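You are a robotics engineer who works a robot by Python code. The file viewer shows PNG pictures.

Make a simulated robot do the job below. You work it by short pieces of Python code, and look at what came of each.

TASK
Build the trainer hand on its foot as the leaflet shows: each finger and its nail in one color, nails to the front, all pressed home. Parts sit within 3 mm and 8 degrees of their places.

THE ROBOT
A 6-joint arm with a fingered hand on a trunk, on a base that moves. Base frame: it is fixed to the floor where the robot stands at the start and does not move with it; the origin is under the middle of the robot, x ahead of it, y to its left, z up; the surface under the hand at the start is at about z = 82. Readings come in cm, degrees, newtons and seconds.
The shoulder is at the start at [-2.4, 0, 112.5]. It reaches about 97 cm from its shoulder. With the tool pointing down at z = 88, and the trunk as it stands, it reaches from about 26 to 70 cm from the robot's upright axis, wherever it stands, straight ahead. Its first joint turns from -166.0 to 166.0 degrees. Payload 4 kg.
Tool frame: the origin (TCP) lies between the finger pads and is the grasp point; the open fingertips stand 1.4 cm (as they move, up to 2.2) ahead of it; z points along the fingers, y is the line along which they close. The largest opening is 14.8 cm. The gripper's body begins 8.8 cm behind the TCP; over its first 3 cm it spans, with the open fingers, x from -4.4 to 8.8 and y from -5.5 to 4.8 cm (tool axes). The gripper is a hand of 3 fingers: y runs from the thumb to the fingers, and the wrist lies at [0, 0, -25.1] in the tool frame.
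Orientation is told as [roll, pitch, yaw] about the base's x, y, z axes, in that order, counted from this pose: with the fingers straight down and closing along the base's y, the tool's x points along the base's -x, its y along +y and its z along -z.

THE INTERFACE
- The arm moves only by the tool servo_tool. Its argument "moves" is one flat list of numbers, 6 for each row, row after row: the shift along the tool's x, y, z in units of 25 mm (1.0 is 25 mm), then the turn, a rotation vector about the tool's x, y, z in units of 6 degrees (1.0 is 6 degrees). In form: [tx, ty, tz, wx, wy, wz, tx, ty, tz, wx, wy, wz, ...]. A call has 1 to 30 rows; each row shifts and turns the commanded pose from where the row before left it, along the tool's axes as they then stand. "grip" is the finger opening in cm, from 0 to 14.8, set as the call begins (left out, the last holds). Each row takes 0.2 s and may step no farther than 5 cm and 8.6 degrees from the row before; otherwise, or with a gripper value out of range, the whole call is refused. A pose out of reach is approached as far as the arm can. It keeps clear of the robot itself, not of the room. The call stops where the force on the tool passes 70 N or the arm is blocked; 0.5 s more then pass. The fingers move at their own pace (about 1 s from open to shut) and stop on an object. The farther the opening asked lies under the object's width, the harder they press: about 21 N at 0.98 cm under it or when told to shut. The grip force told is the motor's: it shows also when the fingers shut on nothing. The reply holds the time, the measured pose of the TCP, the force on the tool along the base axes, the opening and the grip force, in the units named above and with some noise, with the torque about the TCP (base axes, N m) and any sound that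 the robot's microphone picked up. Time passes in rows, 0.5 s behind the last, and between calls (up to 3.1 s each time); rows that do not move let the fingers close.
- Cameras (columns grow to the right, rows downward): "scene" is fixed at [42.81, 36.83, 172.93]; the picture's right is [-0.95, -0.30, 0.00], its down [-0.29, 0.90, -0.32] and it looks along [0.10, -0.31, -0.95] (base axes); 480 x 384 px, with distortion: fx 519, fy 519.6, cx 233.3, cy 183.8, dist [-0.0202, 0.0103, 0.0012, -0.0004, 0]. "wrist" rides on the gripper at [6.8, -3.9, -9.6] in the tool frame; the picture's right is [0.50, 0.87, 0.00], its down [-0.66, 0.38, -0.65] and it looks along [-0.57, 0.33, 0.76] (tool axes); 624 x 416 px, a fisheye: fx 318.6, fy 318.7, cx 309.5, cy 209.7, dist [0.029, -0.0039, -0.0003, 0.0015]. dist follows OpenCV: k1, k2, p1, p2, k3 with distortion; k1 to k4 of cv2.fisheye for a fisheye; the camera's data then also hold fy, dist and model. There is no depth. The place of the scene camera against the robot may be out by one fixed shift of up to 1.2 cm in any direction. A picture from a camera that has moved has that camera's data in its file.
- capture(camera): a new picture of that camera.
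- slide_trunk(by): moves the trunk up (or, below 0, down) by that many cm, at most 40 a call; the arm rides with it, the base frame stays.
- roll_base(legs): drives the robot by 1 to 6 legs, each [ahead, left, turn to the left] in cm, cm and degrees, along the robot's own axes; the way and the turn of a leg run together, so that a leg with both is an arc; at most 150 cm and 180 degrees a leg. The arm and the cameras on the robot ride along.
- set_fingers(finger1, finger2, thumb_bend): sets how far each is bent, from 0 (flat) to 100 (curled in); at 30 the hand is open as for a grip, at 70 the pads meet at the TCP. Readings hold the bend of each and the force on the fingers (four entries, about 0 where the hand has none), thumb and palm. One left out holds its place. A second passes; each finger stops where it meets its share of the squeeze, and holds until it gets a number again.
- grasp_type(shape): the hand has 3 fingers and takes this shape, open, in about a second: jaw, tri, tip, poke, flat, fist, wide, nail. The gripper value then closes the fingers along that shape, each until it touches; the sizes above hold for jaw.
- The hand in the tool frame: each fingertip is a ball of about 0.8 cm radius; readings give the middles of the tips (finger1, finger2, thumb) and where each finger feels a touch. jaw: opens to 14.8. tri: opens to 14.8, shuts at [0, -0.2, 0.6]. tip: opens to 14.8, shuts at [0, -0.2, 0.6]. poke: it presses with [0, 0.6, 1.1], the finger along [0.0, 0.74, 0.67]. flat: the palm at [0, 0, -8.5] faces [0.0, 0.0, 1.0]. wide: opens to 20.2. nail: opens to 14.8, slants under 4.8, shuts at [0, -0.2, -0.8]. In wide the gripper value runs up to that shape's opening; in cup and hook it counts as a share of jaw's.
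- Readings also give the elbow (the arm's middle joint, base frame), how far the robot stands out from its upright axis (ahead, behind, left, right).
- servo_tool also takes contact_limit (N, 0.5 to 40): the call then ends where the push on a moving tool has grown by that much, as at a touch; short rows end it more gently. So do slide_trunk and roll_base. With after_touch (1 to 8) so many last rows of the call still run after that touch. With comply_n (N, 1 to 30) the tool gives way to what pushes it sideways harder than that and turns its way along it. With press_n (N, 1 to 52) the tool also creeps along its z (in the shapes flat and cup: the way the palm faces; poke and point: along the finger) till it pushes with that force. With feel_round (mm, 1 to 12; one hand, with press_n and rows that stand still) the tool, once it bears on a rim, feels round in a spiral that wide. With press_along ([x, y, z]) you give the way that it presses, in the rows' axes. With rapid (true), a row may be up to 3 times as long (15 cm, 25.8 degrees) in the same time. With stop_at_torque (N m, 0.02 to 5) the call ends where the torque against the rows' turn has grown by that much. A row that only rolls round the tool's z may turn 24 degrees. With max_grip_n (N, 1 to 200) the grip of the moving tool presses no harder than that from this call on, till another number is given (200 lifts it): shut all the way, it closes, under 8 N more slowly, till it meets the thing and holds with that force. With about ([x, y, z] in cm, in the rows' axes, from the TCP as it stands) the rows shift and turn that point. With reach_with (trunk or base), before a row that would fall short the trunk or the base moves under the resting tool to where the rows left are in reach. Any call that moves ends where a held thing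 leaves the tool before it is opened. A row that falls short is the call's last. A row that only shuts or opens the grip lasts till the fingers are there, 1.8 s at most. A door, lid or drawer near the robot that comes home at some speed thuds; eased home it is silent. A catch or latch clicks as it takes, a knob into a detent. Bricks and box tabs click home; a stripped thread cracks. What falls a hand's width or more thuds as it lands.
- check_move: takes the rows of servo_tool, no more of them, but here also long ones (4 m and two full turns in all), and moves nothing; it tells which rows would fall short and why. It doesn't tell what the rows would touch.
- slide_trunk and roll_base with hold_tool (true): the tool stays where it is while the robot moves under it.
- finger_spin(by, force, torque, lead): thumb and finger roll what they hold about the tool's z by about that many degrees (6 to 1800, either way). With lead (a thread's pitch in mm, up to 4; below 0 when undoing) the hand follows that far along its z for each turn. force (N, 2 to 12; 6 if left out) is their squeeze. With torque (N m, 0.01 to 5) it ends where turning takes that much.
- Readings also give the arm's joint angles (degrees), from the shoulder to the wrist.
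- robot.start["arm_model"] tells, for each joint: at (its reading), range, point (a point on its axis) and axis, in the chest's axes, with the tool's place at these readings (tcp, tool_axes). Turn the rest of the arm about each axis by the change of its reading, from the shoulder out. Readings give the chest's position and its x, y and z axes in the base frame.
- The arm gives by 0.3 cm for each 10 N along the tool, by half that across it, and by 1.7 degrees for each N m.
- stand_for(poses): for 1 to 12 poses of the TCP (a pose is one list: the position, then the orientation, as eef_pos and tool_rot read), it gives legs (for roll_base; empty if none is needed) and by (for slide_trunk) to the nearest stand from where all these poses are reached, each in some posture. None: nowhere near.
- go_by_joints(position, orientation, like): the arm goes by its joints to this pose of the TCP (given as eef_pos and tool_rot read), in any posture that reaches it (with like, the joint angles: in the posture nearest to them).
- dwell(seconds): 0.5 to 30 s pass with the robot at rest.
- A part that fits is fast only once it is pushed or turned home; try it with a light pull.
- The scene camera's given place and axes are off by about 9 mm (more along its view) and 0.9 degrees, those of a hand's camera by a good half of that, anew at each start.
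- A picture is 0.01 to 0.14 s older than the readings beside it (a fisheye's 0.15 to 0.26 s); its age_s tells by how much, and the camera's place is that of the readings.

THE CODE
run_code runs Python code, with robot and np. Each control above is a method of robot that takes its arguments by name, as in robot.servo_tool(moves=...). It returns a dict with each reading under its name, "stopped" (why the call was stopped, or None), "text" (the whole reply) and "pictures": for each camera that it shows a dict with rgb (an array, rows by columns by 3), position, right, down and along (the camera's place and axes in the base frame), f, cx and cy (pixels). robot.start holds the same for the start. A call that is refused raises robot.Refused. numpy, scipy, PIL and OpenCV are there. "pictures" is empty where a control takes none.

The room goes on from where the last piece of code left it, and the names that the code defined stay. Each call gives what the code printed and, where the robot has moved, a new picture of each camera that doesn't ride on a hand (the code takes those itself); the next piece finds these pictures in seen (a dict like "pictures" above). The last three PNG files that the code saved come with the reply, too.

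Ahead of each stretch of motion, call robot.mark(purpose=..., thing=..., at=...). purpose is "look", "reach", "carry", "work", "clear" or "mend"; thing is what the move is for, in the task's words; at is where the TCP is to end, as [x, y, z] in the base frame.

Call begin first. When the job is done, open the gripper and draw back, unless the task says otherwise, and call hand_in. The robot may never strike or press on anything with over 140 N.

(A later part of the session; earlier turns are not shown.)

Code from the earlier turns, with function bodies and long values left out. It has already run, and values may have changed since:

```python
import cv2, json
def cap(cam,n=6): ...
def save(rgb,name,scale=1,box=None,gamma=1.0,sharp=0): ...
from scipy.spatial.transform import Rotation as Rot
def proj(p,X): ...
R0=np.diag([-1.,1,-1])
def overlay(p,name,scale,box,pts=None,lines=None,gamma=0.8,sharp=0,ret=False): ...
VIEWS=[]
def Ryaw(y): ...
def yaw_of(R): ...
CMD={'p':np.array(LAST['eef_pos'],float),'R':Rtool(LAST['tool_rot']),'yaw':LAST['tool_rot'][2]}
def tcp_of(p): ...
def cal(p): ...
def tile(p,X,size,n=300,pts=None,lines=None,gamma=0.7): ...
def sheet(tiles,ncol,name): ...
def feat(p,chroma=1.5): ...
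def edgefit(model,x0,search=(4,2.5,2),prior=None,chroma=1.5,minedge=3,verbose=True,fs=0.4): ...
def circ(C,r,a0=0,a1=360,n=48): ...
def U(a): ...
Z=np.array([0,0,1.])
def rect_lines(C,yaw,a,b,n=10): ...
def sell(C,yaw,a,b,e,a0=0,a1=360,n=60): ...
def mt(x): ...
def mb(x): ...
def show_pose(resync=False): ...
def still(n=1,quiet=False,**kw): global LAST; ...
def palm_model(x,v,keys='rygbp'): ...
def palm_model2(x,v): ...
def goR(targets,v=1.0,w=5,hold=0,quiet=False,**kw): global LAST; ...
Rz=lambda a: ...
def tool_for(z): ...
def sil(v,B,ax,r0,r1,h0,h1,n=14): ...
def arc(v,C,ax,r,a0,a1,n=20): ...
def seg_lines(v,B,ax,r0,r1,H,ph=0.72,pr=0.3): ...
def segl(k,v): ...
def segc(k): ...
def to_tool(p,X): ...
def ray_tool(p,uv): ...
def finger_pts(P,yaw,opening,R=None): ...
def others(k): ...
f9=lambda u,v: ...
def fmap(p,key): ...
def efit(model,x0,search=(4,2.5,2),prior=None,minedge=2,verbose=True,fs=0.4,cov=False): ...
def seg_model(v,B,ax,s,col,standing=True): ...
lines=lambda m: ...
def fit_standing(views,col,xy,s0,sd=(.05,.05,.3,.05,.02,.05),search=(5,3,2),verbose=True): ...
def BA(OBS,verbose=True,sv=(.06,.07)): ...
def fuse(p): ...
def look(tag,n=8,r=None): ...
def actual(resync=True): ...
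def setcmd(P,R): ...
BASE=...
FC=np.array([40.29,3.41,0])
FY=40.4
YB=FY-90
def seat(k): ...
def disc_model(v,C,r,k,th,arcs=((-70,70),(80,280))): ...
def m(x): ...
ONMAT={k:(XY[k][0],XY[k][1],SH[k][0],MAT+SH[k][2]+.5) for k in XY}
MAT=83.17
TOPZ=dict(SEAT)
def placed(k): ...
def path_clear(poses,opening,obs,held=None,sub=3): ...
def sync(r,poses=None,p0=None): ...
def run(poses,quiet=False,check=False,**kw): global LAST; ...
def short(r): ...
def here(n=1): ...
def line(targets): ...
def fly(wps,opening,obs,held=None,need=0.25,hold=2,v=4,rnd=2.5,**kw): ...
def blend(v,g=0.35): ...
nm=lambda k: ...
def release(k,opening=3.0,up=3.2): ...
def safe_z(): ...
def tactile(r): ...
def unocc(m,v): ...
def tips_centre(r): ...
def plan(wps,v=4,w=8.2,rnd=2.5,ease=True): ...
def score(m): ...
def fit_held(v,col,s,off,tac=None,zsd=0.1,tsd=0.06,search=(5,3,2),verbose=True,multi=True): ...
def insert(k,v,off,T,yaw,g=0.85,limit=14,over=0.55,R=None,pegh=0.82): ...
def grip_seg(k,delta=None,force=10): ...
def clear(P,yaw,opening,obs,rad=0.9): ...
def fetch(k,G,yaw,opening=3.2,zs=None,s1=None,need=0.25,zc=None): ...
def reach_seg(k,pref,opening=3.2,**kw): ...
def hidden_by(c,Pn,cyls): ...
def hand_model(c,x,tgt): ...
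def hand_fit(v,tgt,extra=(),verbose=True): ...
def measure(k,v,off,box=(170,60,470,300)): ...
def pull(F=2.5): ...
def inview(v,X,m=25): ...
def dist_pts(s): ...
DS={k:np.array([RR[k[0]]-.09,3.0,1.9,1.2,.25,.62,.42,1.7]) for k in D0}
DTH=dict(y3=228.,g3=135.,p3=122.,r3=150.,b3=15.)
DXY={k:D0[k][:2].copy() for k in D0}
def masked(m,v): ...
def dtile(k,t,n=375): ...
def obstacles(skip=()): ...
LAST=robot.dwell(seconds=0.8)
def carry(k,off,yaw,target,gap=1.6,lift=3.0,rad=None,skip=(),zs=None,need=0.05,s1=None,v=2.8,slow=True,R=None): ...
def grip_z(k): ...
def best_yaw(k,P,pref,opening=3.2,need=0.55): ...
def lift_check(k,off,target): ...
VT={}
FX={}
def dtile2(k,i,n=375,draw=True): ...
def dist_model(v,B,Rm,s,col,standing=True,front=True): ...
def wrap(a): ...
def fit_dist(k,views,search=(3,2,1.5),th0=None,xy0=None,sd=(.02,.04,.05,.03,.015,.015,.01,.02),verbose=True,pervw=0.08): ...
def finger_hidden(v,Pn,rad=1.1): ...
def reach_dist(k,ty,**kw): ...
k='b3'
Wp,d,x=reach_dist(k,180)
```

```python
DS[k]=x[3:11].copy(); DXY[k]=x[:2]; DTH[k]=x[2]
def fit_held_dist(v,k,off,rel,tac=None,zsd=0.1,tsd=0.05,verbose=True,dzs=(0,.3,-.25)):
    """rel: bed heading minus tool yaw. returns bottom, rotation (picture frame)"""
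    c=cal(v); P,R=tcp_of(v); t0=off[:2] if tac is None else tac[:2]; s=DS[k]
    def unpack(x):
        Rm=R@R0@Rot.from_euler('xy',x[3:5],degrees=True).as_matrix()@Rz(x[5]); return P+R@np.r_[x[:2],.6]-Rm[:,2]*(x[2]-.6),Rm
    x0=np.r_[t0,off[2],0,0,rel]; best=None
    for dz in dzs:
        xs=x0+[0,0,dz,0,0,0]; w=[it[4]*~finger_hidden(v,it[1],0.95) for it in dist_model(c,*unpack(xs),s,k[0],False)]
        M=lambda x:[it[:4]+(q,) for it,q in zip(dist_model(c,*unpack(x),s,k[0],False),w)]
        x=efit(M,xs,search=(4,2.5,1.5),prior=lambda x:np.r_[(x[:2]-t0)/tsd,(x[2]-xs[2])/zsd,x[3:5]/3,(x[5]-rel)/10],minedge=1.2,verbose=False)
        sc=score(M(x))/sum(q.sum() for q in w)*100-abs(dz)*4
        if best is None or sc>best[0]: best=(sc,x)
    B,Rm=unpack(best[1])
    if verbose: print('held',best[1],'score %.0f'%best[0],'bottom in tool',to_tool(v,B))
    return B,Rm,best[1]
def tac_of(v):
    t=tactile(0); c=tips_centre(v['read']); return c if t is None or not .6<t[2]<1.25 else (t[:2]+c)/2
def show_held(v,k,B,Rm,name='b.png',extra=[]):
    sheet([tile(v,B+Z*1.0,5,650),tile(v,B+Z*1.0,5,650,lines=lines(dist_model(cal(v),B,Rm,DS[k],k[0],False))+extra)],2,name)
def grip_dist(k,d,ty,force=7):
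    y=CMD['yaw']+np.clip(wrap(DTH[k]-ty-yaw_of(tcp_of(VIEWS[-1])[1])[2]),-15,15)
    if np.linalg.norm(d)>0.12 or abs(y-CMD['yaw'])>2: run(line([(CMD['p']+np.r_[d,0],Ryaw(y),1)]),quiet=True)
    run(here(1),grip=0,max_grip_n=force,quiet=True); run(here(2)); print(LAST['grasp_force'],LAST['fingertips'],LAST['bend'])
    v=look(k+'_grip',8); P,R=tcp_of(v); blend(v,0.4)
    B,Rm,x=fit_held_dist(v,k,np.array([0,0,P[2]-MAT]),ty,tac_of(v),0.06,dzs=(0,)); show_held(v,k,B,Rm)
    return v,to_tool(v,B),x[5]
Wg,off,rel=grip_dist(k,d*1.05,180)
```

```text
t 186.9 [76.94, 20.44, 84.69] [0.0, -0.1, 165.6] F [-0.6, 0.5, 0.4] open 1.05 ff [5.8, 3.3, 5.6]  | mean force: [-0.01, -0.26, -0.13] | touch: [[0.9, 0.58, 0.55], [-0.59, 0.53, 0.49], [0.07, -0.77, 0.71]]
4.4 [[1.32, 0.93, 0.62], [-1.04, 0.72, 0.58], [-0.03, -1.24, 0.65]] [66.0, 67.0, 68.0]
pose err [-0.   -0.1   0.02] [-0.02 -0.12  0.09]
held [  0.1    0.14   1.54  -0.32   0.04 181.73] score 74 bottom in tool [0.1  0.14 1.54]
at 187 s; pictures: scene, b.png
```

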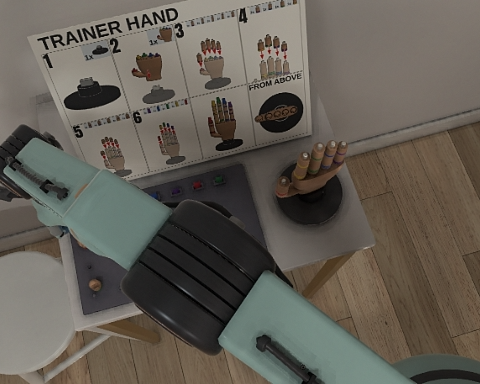

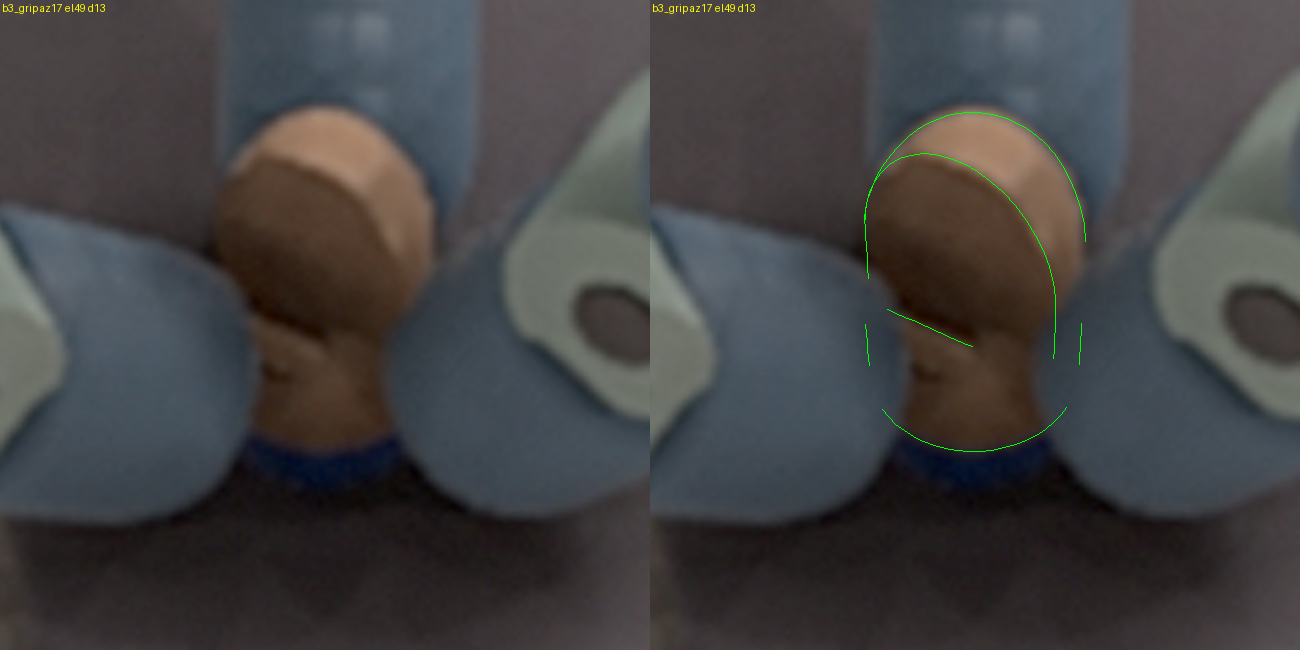

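```python
v=lift_check(k,off,seat(k[0])); B,Rm,x=fit_held_dist(v,k,off,rel,tac_of(v),0.15); show_held(v,k,B,Rm)
```

```text
t 188.4 [77.02, 20.42, 86.66] [0.0, -0.1, 165.6] F [-0.1, -0.1, 0.3] open 1.03 ff [5.0, 3.0, 5.0]  | touch: [[1.01, 0.55, 0.56], [-0.55, 0.55, 0.61], [0.08, -0.63, 0.58]]
5.0 [[1.46, 0.74, 0.68], [-1.1, 0.72, 0.43], [-0.03, -1.24, 0.65]] [66.0, 68.0, 68.0]
held [  0.15   0.2    1.56   0.64   1.18 185.32] score 79 bottom in tool [0.17 0.21 1.56]
at 188 s; pictures: scene, b.png
```

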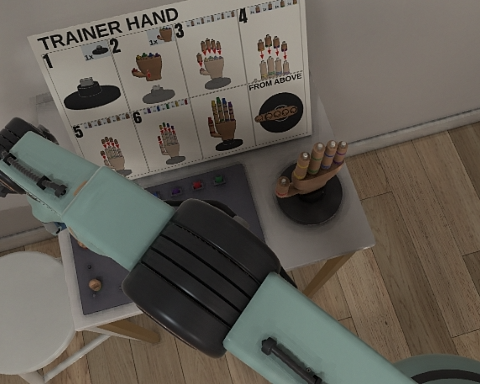

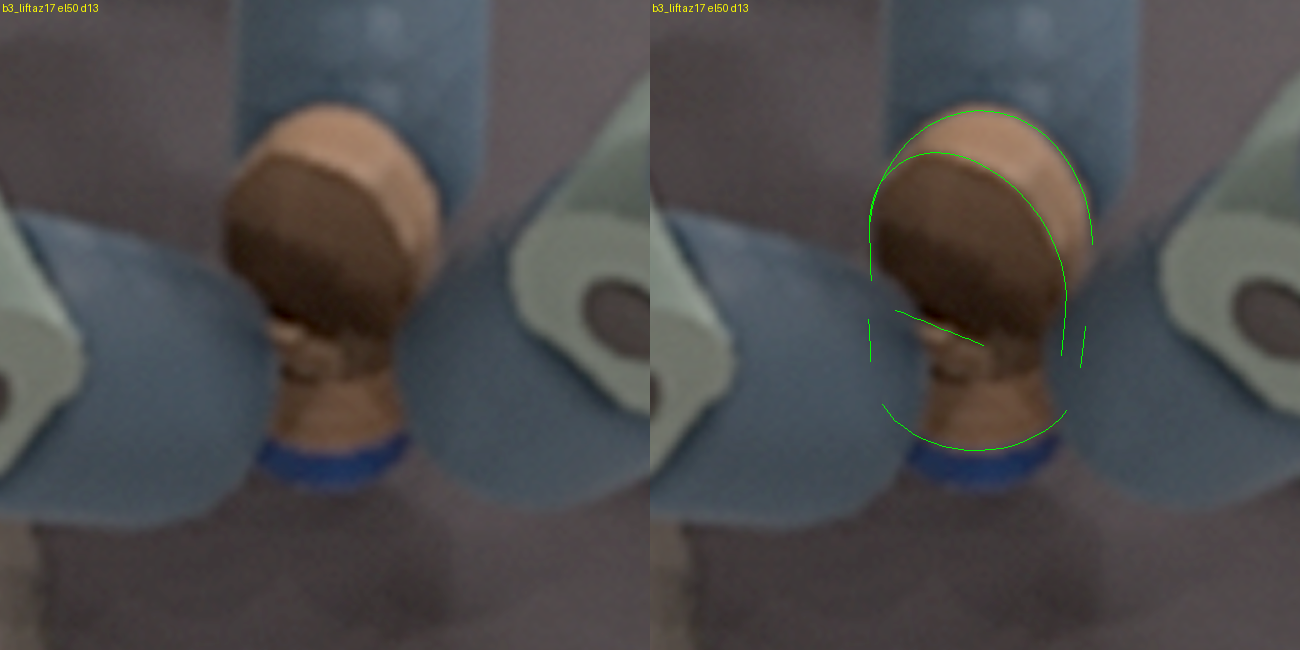

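```python
off=to_tool(v,B); rel=x[5]; yh=FY+90-rel; print('place yaw',yh)
def low_leg(k,off,mid,yaw,rad):
    p=CMD['p']; poses,y=plan([(p+Z*3.2,CMD['yaw']),(mid,yaw)],2.8,7.5,2)
    cl=path_clear(poses,1.6,obstacles(skip=(k,)),(off[2],rad)); print('clearance',cl,'rows',len(poses))
    if cl[0]<0.3: raise RuntimeError('too close')
    r=run(poses,check=True); print(LAST['grasp_force'],LAST['fingertips'],LAST['bend'])
    if r['stopped']: raise RuntimeError('stopped')
    return look(k+'_mid',6)
v=low_leg(k,off,np.array([56,16.,92]),yh-15,.83); B,Rm,x=fit_held_dist(v,k,off,rel,tac_of(v),0.15); show_held(v,k,B,Rm)
```

```text
place yaw -54.91869424212598
clearance (1.47, 'r3', array([76.9, 20.6, 87. ])) rows 19
t 192.7 [55.92, 16.08, 91.84] [0.2, 0.1, -69.7] F [-0.5, -0.4, -0.6] open 0.92 ff [4.8, 3.1, 5.2]  | touch: [[1.05, 0.54, 0.67], [-0.49, 0.31, 0.6], [0.1, -0.62, 0.64]]
4.8 [[1.17, 0.8, 0.63], [-1.15, 0.61, 0.5], [-0.02, -1.21, 0.65]] [66.0, 68.0, 69.0]
held [  0.16   0.15   1.55   0.17  -1.86 186.91] score 76 bottom in tool [0.13 0.15 1.55]
at 193 s; pictures: scene, b.png
```

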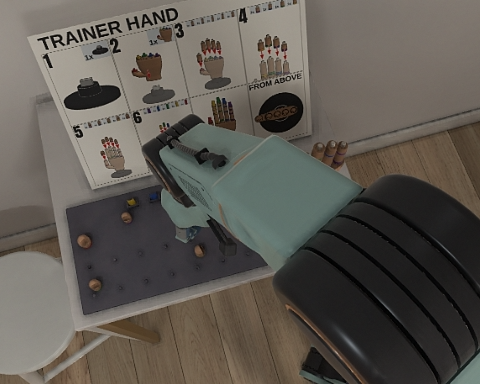

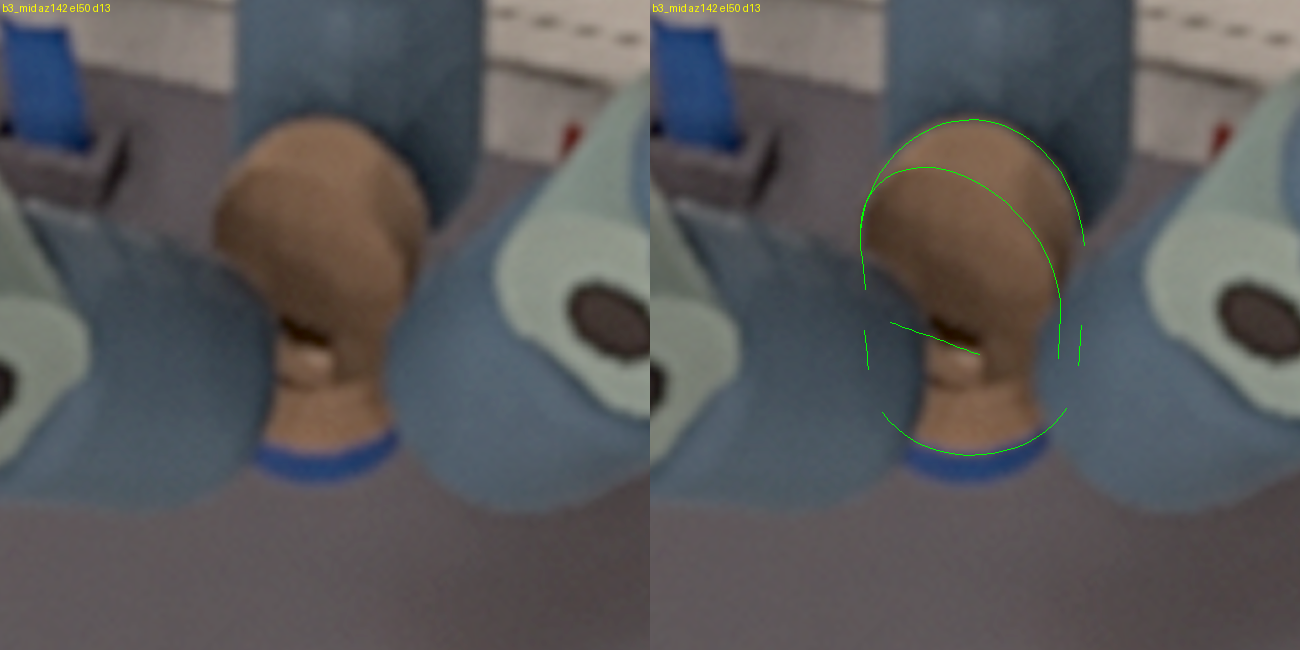

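```python
def high_leg(k,off,yaw,target,rad,gap=1.6,zs=None,s1=None,need=0.0):
    Hv=target+Z*gap-Ryaw(yaw)@off; p=CMD['p'].copy(); zs=zs or max(max(TOPZ.values())+0.85+max(off[2],1.4)+0.7,Hv[2]+1.5)
    d=(Hv-p)*[1,1,0]; L=np.linalg.norm(d); d/=L; s1=s1 or min(max(8.5-(Hv-FC)@U(FY),2.5),L*0.7)
    poses,y=plan([(np.r_[Hv[:2],zs]-d*s1,yaw),(np.r_[Hv[:2],zs],yaw),(Hv,yaw)],2.8,7,2)
    cl=path_clear(poses,1.5,obstacles(skip=(k,)),(off[2],rad)); print('clearance',cl,'rows',len(poses))
    if cl[0]<need: raise RuntimeError('too close')
    r=run(poses+[poses[-1]]*2,check=True); print(LAST['grasp_force'],LAST['fingertips'],LAST['bend'])
    if r['stopped']: raise RuntimeError('stopped')
    return look(k+'_hover',8)
def measure_dist(k,v,off,rel):
    P,R=tcp_of(v); B,Rm,xh=fit_held_dist(v,k,off,rel,tac_of(v),0.12)
    x,Ls=hand_fit(v,k[0],[(B[0],B[1],DS[k][0]+.08,B[2]-.08,B[2]+3)])
    T=seat(k[0])+x; th=np.degrees(np.arctan2(Rm[1,0],Rm[0,0])); print('B',B,'seat',T,'move',T-B,'pose err',P-CMD['p'],'bed heading %.1f want %.1f'%(th,FY+90),'axis',Rm[:,2])
    overlay(cal(v),'a.png',4.5,(170,60,470,300),None,lines(dist_model(cal(v),B,Rm,DS[k],k[0],False))+Ls,sharp=1); show_held(v,k,B,Rm)
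    return to_tool(v,B),T,xh[5],Rm
off=to_tool(v,B); rel=x[5]; yh=FY+90-rel
Wh=high_leg(k,off,yh,seat(k[0])-U(FY)*.1,.83)
off,T,rel,Rm=measure_dist(k,Wh,off,rel)
for y in (FY+90-rel,YB): print('finger clearance at home',y,clear(seat(k[0])-Ryaw(y)@off,y,1.2,obstacles(skip=(k,'F'+k[0])),0.8))
```

```text
clearance (0.78, 'held-pegb', array([ 39.3,   2.4, 106.3])) rows 14
t 195.9 [39.45, 2.42, 106.51] [-0.1, -0.2, -57.0] F [-0.2, 0.1, -0.2] open 0.99 ff [4.8, 2.5, 4.3]  | mean force: [0.14, 0.36, -0.38] | touch: [[0.9, 0.62, 0.74], [-0.51, 0.46, 0.63], [0.14, -0.55, 0.74]]
4.6 [[1.0, 0.63, 0.48], [-1.02, 0.62, 0.51], [-0.01, -1.11, 0.56]] [68.0, 68.0, 68.0]
held [  0.17   0.2    1.9   -1.64  -5.17 186.21] score 44 bottom in tool [0.05 0.16 1.89]
fit [ 0.29  0.02 -0.03] n 285/470 med|e| 0.55
B [ 39.54   2.57 104.56] seat [ 39.75   2.71 103.11] move [ 0.2   0.14 -1.45] pose err [0.12 0.02 0.16] bed heading 129.3 want 130.4 axis [-0.03  0.1   1.  ]
finger clearance at home -55.81474191029187 (0.28, 'Fg')
finger clearance at home -49.6 (0.41, 'Fg')
at 196 s; pictures: scene, a.png, b.png
```

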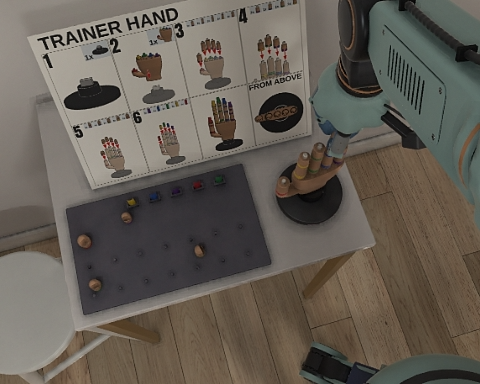

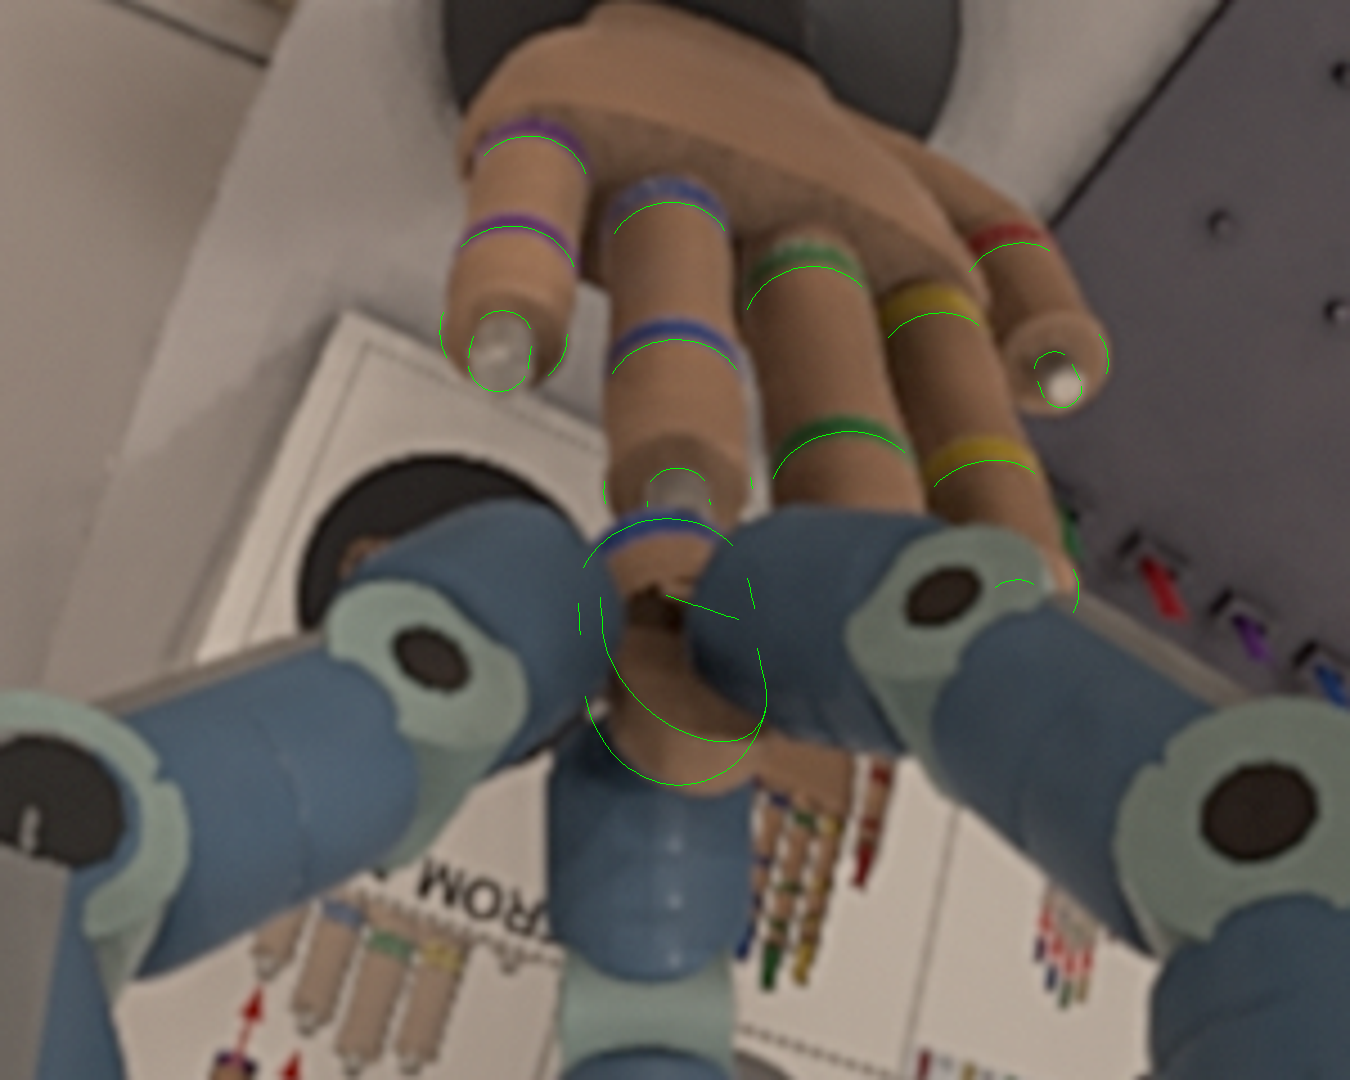

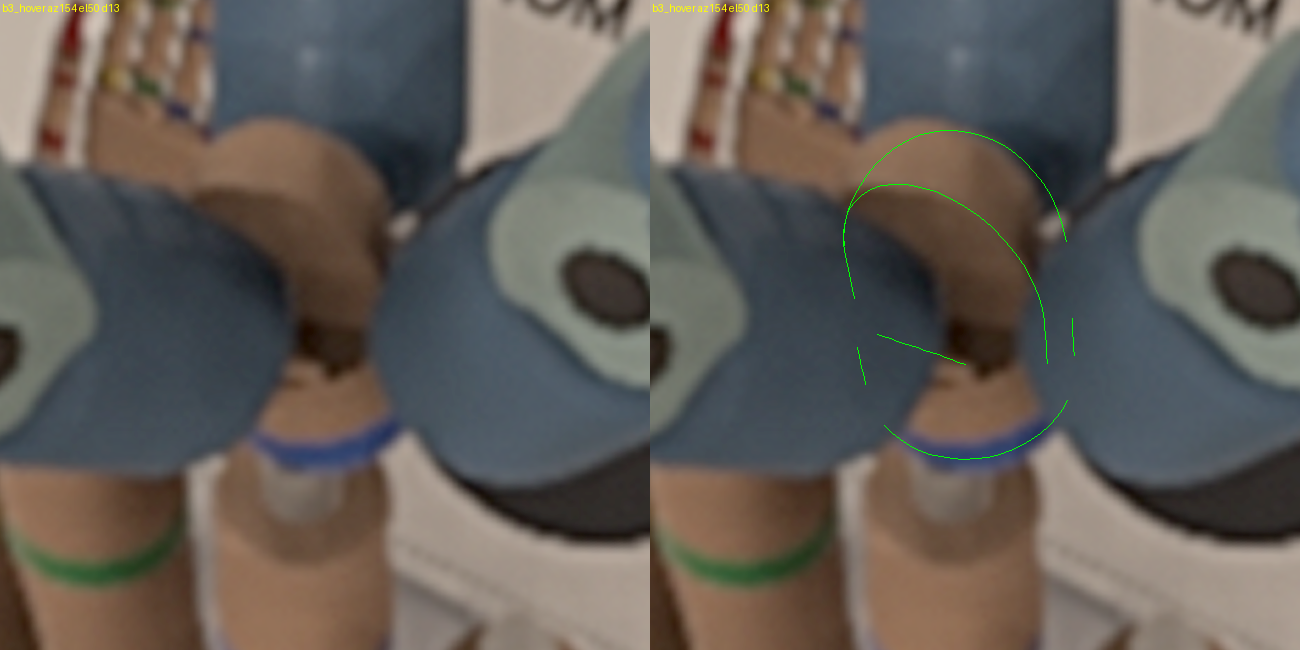

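```python
def fit_held_dist2(v,k,starts,hid=1.0,top=4):
    c=cal(v); P,R=tcp_of(v); s=DS[k]; out=[]
    def unpack(x):
        Rm=R@R0@Rot.from_euler('xy',x[3:5],degrees=True).as_matrix()@Rz(x[5]); return P+R@np.r_[x[:2],.6]-Rm[:,2]*(x[2]-.6),Rm
    fm=fingermask(v)
    def W(x): return [it[4]*vis_w(fm,it) for it in dist_model(c,*unpack(x),s,k[0],False)]
    for xs in starts:
        x=np.array(xs,float)
        for sr in ((6,4),(3,2)):
            w=W(x); M=lambda x:[it[:4]+(q,) for it,q in zip(dist_model(c,*unpack(x),s,k[0],False),w)]
            x=efit(M,x,search=sr,prior=lambda x:np.r_[(x[:2]-xs[:2])/.25,(x[2]-xs[2])/.3,(x[3:5]-xs[3:5])/8,(x[5]-xs[5])/10],minedge=1.2,verbose=False)
        w=W(x); out.append((score(M(x)),sum(q.sum() for q in w),x,unpack(x)))
    out.sort(key=lambda t:-t[0])
    for o in out[:top]: print('score %.1f n %.0f'%o[:2],o[2],'bottom',to_tool(v,o[3][0]))
    return out
def fingermask(v):
    a=cv2.GaussianBlur(v['rgb'].astype(np.float32),(0,0),.8); R_,G_,B_=a[...,0],a[...,1],a[...,2]
    f=((B_>R_*1.05)&(G_>R_*1.0)&(G_>B_*0.68)).astype(np.uint8); f=cv2.morphologyEx(f,cv2.MORPH_OPEN,np.ones((5,5),np.uint8))
    f[222:,275:350]=0   # the far finger lies behind the piece
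    return cv2.dilate(f,np.ones((5,5),np.uint8))
def vis_w(fm,it):
    uv=np.round(proj(it[0],it[1])).astype(int); return 1.-fm[np.clip(uv[:,1],0,415),np.clip(uv[:,0],0,623)]
starts=[np.array([a,.2,z,tx,ty,186]) for a in (0.1,) for z in (1.7,2.1) for tx in (0,-10) for ty in (-5,-15)]
out=fit_held_dist2(Wh,k,starts); B,Rm=out[0][3]; show_held(Wh,k,B,Rm)
S6=cap('scene',10); cs=cal(S6)
print(edgefit(lambda x:[(cs,circ(np.r_[x,BASE[2]],BASE[3],-80,10)),(cs,circ(np.r_[x,BASE[2]],BASE[3],140,200))],BASE[:2],chroma=1))
x=efit(lambda x:[it[:4] for it in hand_model(cs,np.r_[x,0],'') if it[4] in 'ryg'],[0,0],search=(3,2))
overlay(cs,'a.png',10,(265,110,365,235),None,[it[1] for it in hand_model(cs,np.zeros(3),'') if it[4] in 'ryg']+[circ(BASE[:3],BASE[3])],gamma=0.6)
```

```text
score 37.1 n 54 [  0.14   0.31   1.79  -3.62 -10.64 194.95] bottom [-0.08  0.23  1.77]
score 36.8 n 54 [  0.1    0.34   1.86  -4.2  -10.36 194.7 ] bottom [-0.13  0.25  1.84]
score 36.6 n 54 [  0.1    0.33   1.85  -4.59 -10.69 194.72] bottom [-0.14  0.23  1.83]
score 36.4 n 54 [  0.08   0.34   1.88  -4.99 -10.58 195.01] bottom [-0.15  0.23  1.86]
fit [40.28  3.4 ] n 94 med|e| 0.17
[40.28  3.4 ]
fit [ 0.02 -0.19] n 266/274 med|e| 0.33
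at 196 s; pictures: b.png, a.png
```

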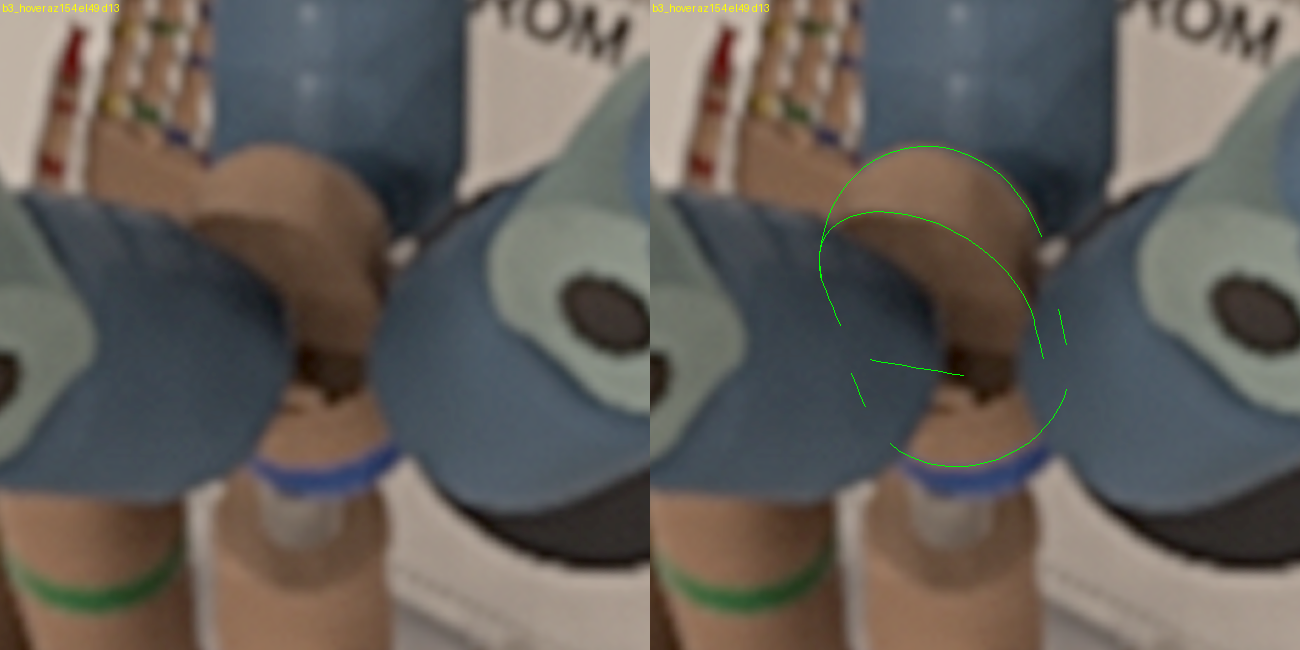

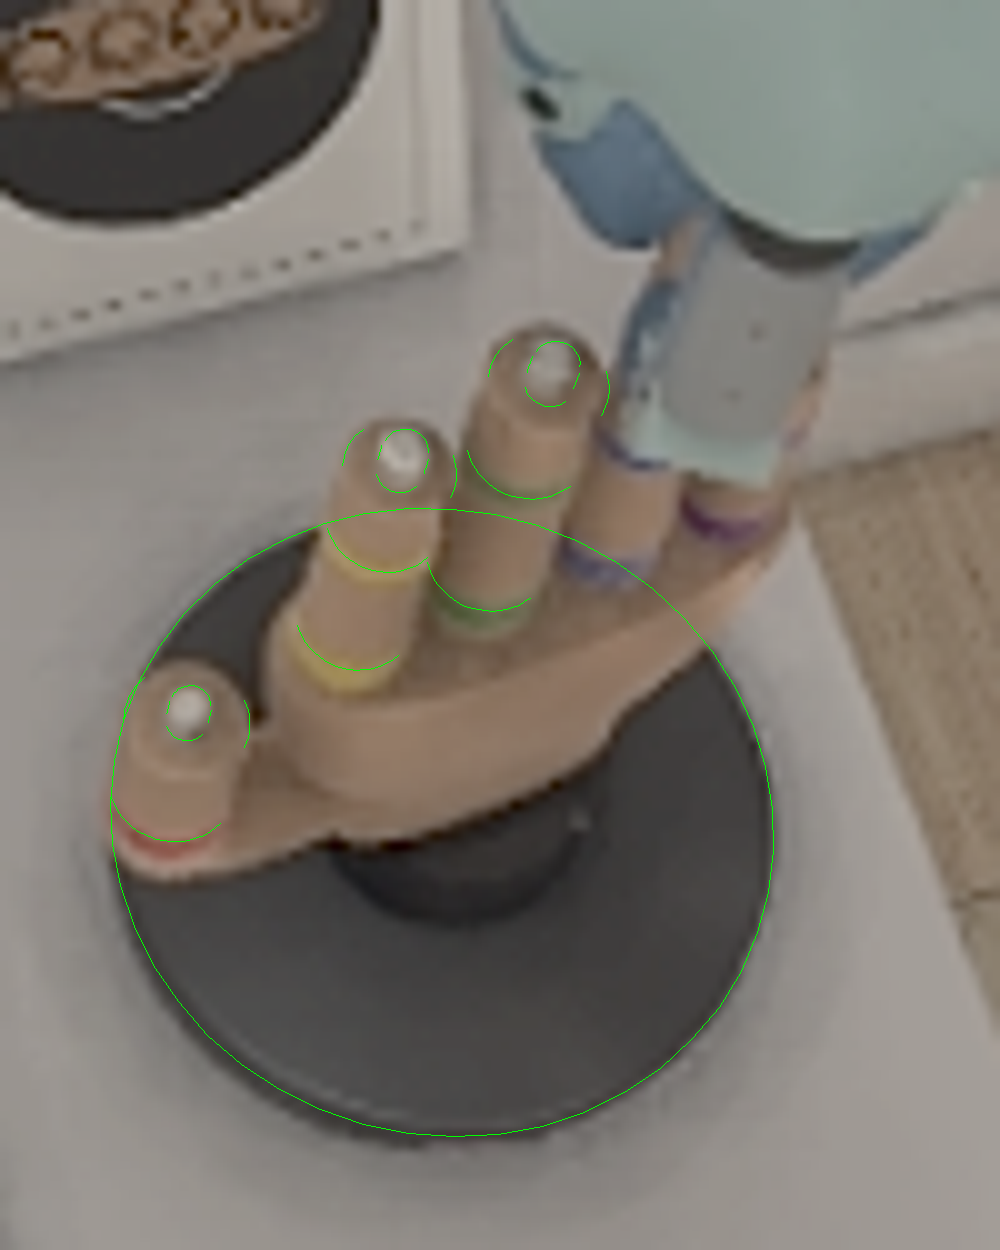

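```python
B,Rm=out[1][3]; P,R=tcp_of(Wh); offB=to_tool(Wh,B); Rd=Rz(FY+90)@Rm.T@R; print(yaw_of(Rd))
T=np.array([39.72,2.72,103.13]); err=P-CMD['p']
goal=T-Rd@offB; home=goal-0.85*err
robot.mark(purpose='carry',thing=nm(k),at=goal.tolist())
r=run(line([(home+Z*1.25,Rd,0.4),(home+Z*0.1,Rd,0.25)]),contact_limit=4)
print('over home',actual(False)[0][2]-goal[2],LAST['fingertips'])
Wq=look('b3_on',8)
out=fit_held_dist2(Wq,k,[out[1][2]+[0,0,dz,0,dt,0] for dz in (0,-.15) for dt in (0,5)]); B,Rm=out[0][3]; show_held(Wq,k,B,Rm)
x,Ls=hand_fit(Wq,k[0],[(B[0],B[1],.95,B[2]-.08,B[2]+3)]); print('B',B,'seat',seat('b')+x,'axis',Rm[:,2],'heading',np.degrees(np.arctan2(Rm[1,0],Rm[0,0])))
```

```text
[  4.27  10.33 -63.53]
t 198.0 [39.25, 2.52, 105.64] [4.2, 10.2, -63.8] F [-0.4, -0.1, 1.5] open 1.09 ff [8.1, 4.4, 5.6] STOP stopped in row 8: the force on the tool changed by as much a | touch: [[1.12, 0.5, 0.76], [-0.48, 0.37, 0.69], [0.12, -0.48, 0.62]]
over home 0.6348054002783385 [[1.25, 0.65, 0.53], [-0.81, 0.48, 0.45], [-0.06, -0.99, 0.51]]
score 33.9 n 46 [  0.17   0.36   1.93  -3.67 -15.72 203.91] bottom [-0.19  0.27  1.87]
score 33.8 n 46 [  0.17   0.37   1.94  -3.58 -15.5  203.45] bottom [-0.19  0.28  1.89]
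score 33.8 n 46 [  0.18   0.35   1.9   -3.53 -15.81 204.01] bottom [-0.17  0.27  1.85]
score 17.1 n 57 [  0.21   0.25   1.66  -7.52   0.01 203.  ] bottom [0.22 0.11 1.65]
fit [ 0.16 -0.04 -0.04] n 239/470 med|e| 0.58
B [ 39.55   2.82 103.72] seat [ 39.61   2.66 103.11] axis [-0.05  0.08  1.  ] heading 139.13951188076234
at 198 s; pictures: scene, b.png
```

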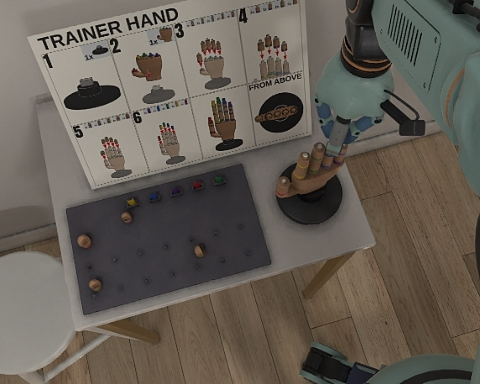

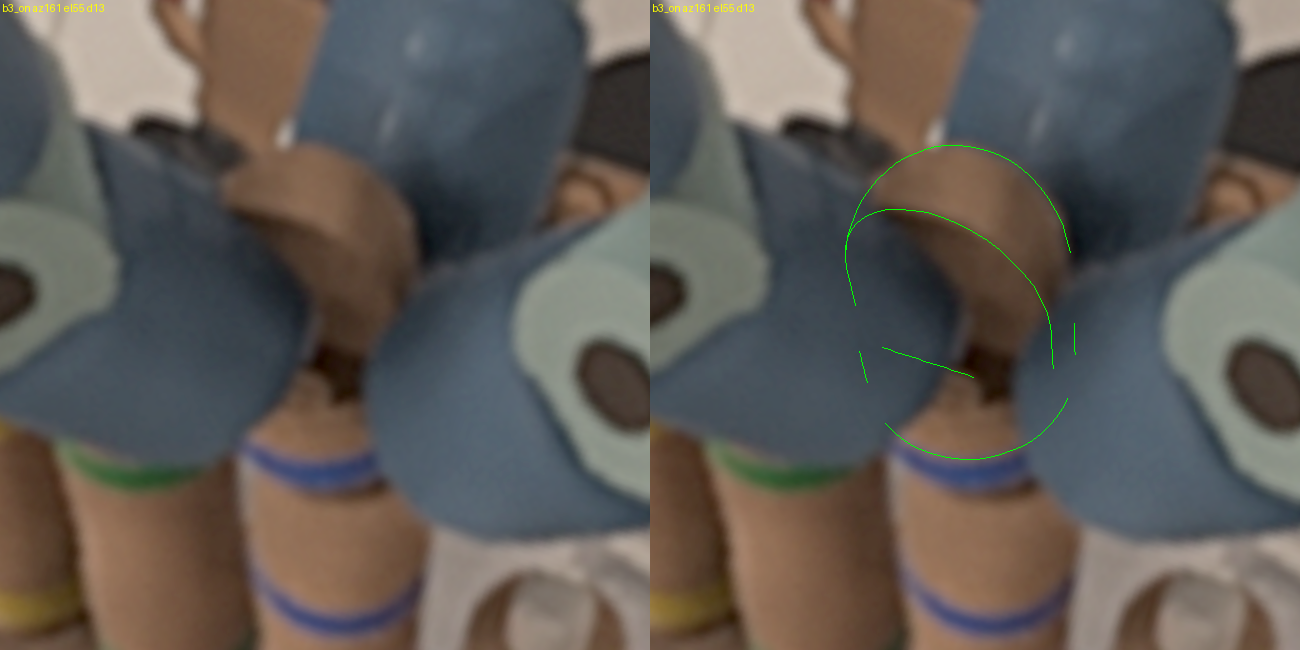

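```python
def extra_lines(B,Rm,s):
    r,H,h0,hs,d,dl,wl,hl=s; T=lambda L:np.asarray(L,float)@Rm.T+B; wb=np.sqrt(r*r-d*d); a=np.degrees(np.arccos(d/r))
    return [T([[d,-wb,hs],[d,wb,hs]]),T(circ([0,0,hs],r,-a,a,20)),T([[dl,-wl,hs],[dl,-wl,hl],[dl,wl,hl],[dl,wl,hs]]),T([[dl+.1,-wl,hs],[dl+.1,-wl,hl],[dl+.1,wl,hl],[dl+.1,wl,hs]]),T(circ([0,0,0],r,-90,120,20))]
def scan_heading(v,k,x0,rels,name='b.png'):
    c=cal(v); P,R=tcp_of(v); s=DS[k]; fm=fingermask(v); ts=[]
    def unpack(x,rel):
        Rm=R@R0@Rot.from_euler('xy',x[3:5],degrees=True).as_matrix()@Rz(rel); return P+R@np.r_[x[:2],.6]-Rm[:,2]*(x[2]-.6),Rm
    w=[it[4]*vis_w(fm,it) for it in dist_model(c,*unpack(x0,x0[5]),s,k[0],False)]; B0=unpack(x0,x0[5])[0]
    for rel in rels:
        M=lambda x:[it[:4]+(q,) for it,q in zip(dist_model(c,*unpack(x,rel),s,k[0],False),w)]
        x=efit(M,x0[:5],search=(3,2,1.5),prior=lambda x:np.r_[(x[:2]-x0[:2])/.25,(x[2]-x0[2])/.2,(x[3:5]-x0[3:5])/8],minedge=1.2,verbose=False)
        B,Rm=unpack(x,rel); print(rel,'heading %.0f'%np.degrees(np.arctan2(Rm[1,0],Rm[0,0])),'score %.1f'%score(M(x)),x)
        ts.append(tile(v,B0+Z*1.3,3.4,500,lines=lines(M(x))+extra_lines(B,Rm,s),gamma=.55))
    sheet([tile(v,B0+Z*1.3,3.4,500,gamma=.55)]+ts,3,name)
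Wq=look('b3_on',24)
scan_heading(Wq,k,out[0][2],(188,196,204,212,220))
S7=cap('scene',10); save(S7['rgb'],'a.png',14,(305,115,375,185),0.6)
```

```text
188 heading 123 score 27.2 [  0.16   0.36   1.93  -4.06 -16.5 ]
196 heading 131 score 30.4 [  0.12   0.4    2.02  -4.52 -15.38]
204 heading 139 score 32.6 [  0.16   0.36   1.94  -3.48 -15.64]
212 heading 147 score 29.4 [  0.18   0.35   1.9   -3.95 -16.78]
220 heading 155 score 26.1 [  0.17   0.35   1.91  -3.87 -16.68]
at 198 s; pictures: b.png, a.png
```

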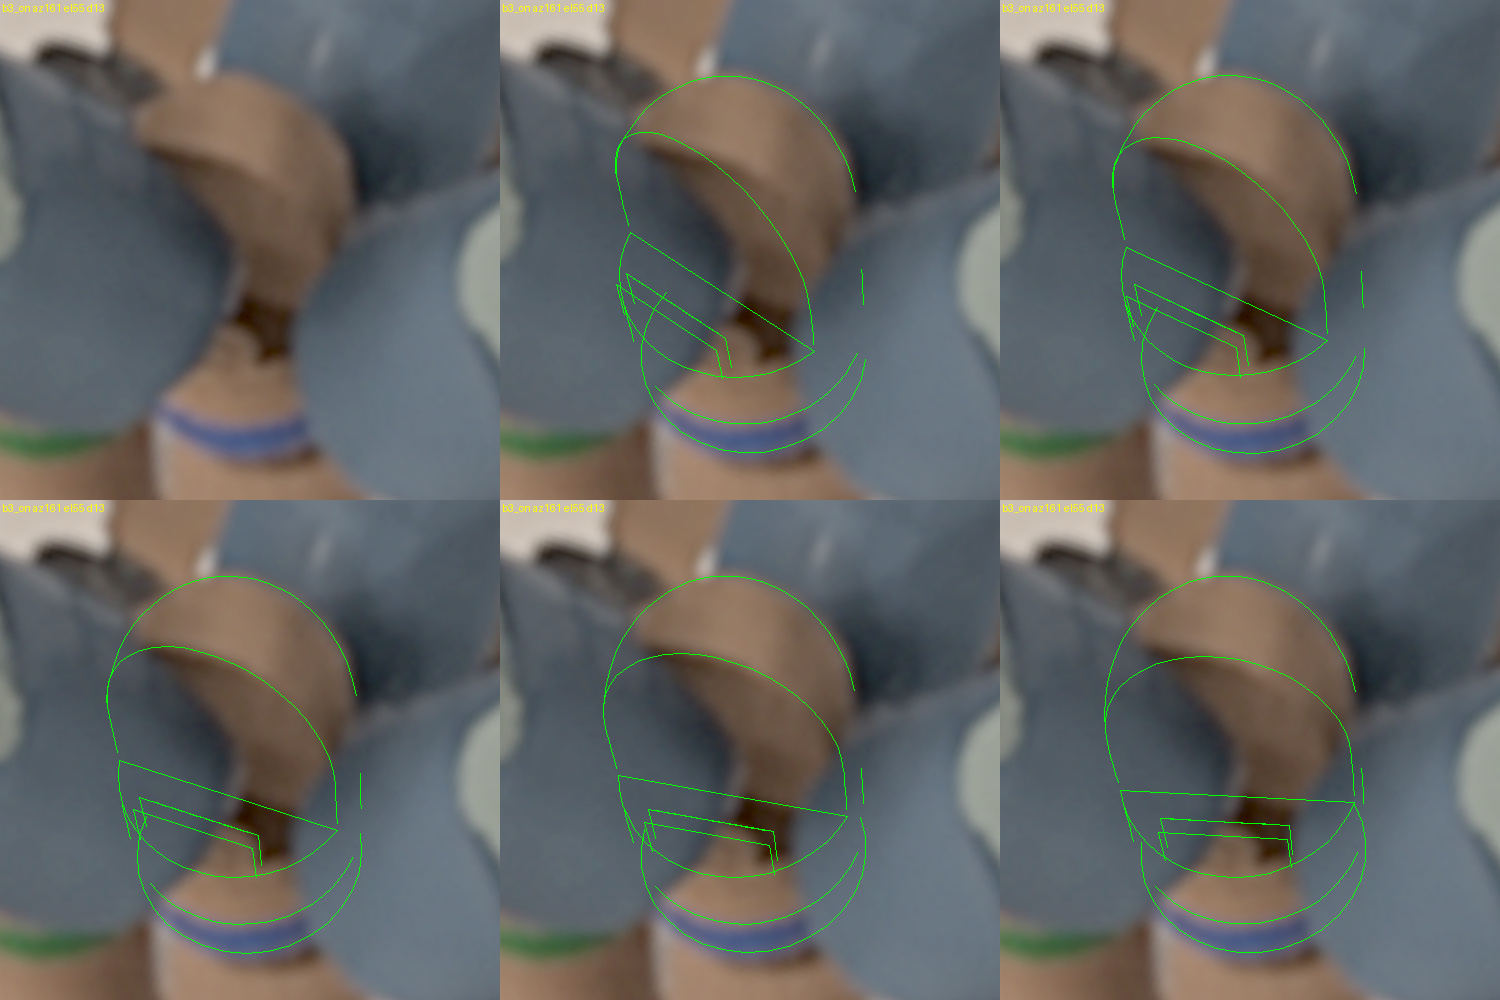

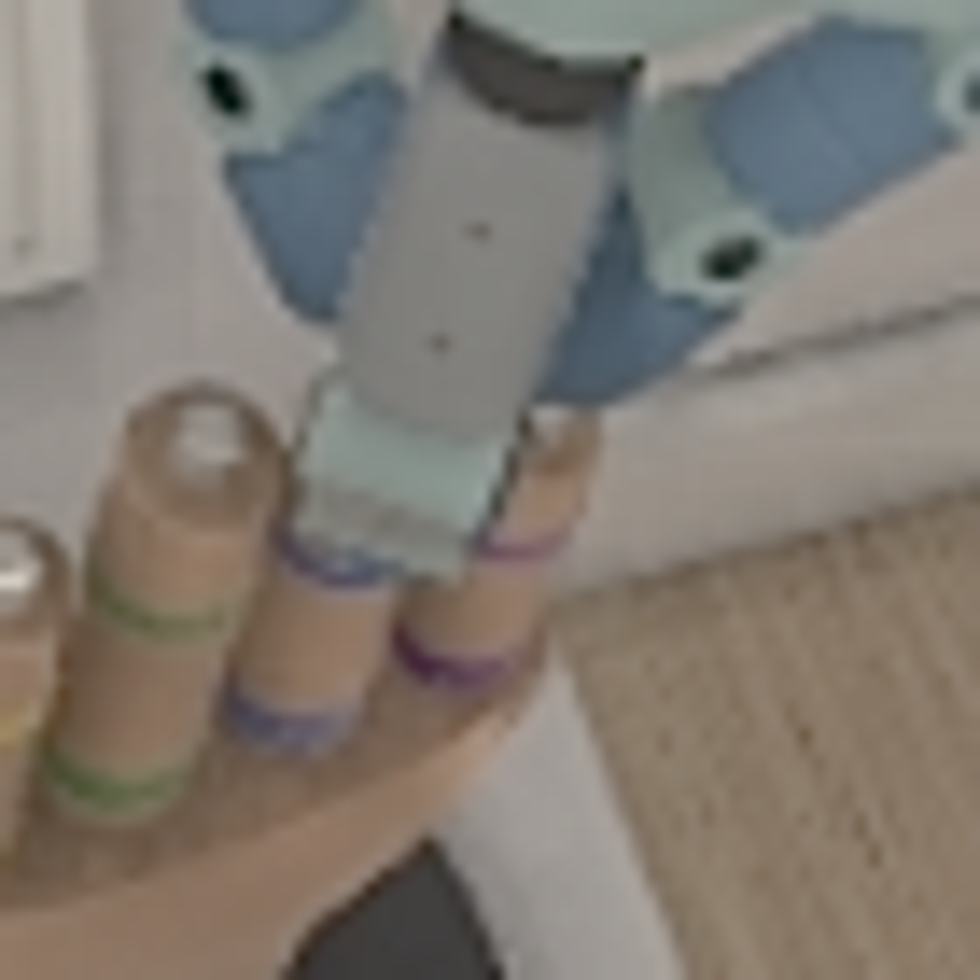

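```python
import inspect
v=look('b3_now',8); P,R=tcp_of(v); print(P,yaw_of(R),CMD['p'],yaw_of(CMD['R']),LAST['grasp_force'],LAST['fingertips'],LAST['bend'], {k:LAST[k] for k in LAST if 'force' in k})
out=fit_held_dist2(v,'b3',[np.array([0.17,0.36,1.93,-3.7,-15.7,204]),np.array([0.17,0.36,1.93,-3.7,-15.7,198])])
B,Rm=out[0][3]; print(B,Rm[:,2],np.degrees(np.arctan2(Rm[1,0],Rm[0,0])))
show_held(v,'b3',B,Rm,extra=extra_lines(B,Rm,DS['b3']))
from PIL import Image
Image.fromarray(v['rgb'].astype(np.uint8)).resize((1248,832),Image.LANCZOS).save('a.png')
```

```text
[ 39.24   2.51 105.58] [  4.18  10.22 -63.73] [ 39.37   2.36 105.58] [  4.27  10.33 -63.53] 7.3 [[1.25, 0.65, 0.53], [-0.81, 0.48, 0.45], [-0.06, -0.99, 0.51]] [67.0, 70.0, 68.0] {'contact_force': [-0.4, -0.1, 1.5], 'grasp_force': 7.3, 'finger forces': [8.1, 4.4, 0.0, 0.0, 5.6, 0.0]}
score 33.5 n 46 [  0.16   0.37   1.95  -3.38 -15.55 203.79] bottom [-0.2   0.29  1.89]
score 33.5 n 46 [  0.17   0.37   1.94  -3.36 -15.57 204.15] bottom [-0.19  0.29  1.89]
[ 39.56   2.82 103.7 ] [-0.05  0.08  1.  ] 139.0370554883477
at 198 s; pictures: b.png, a.png
```

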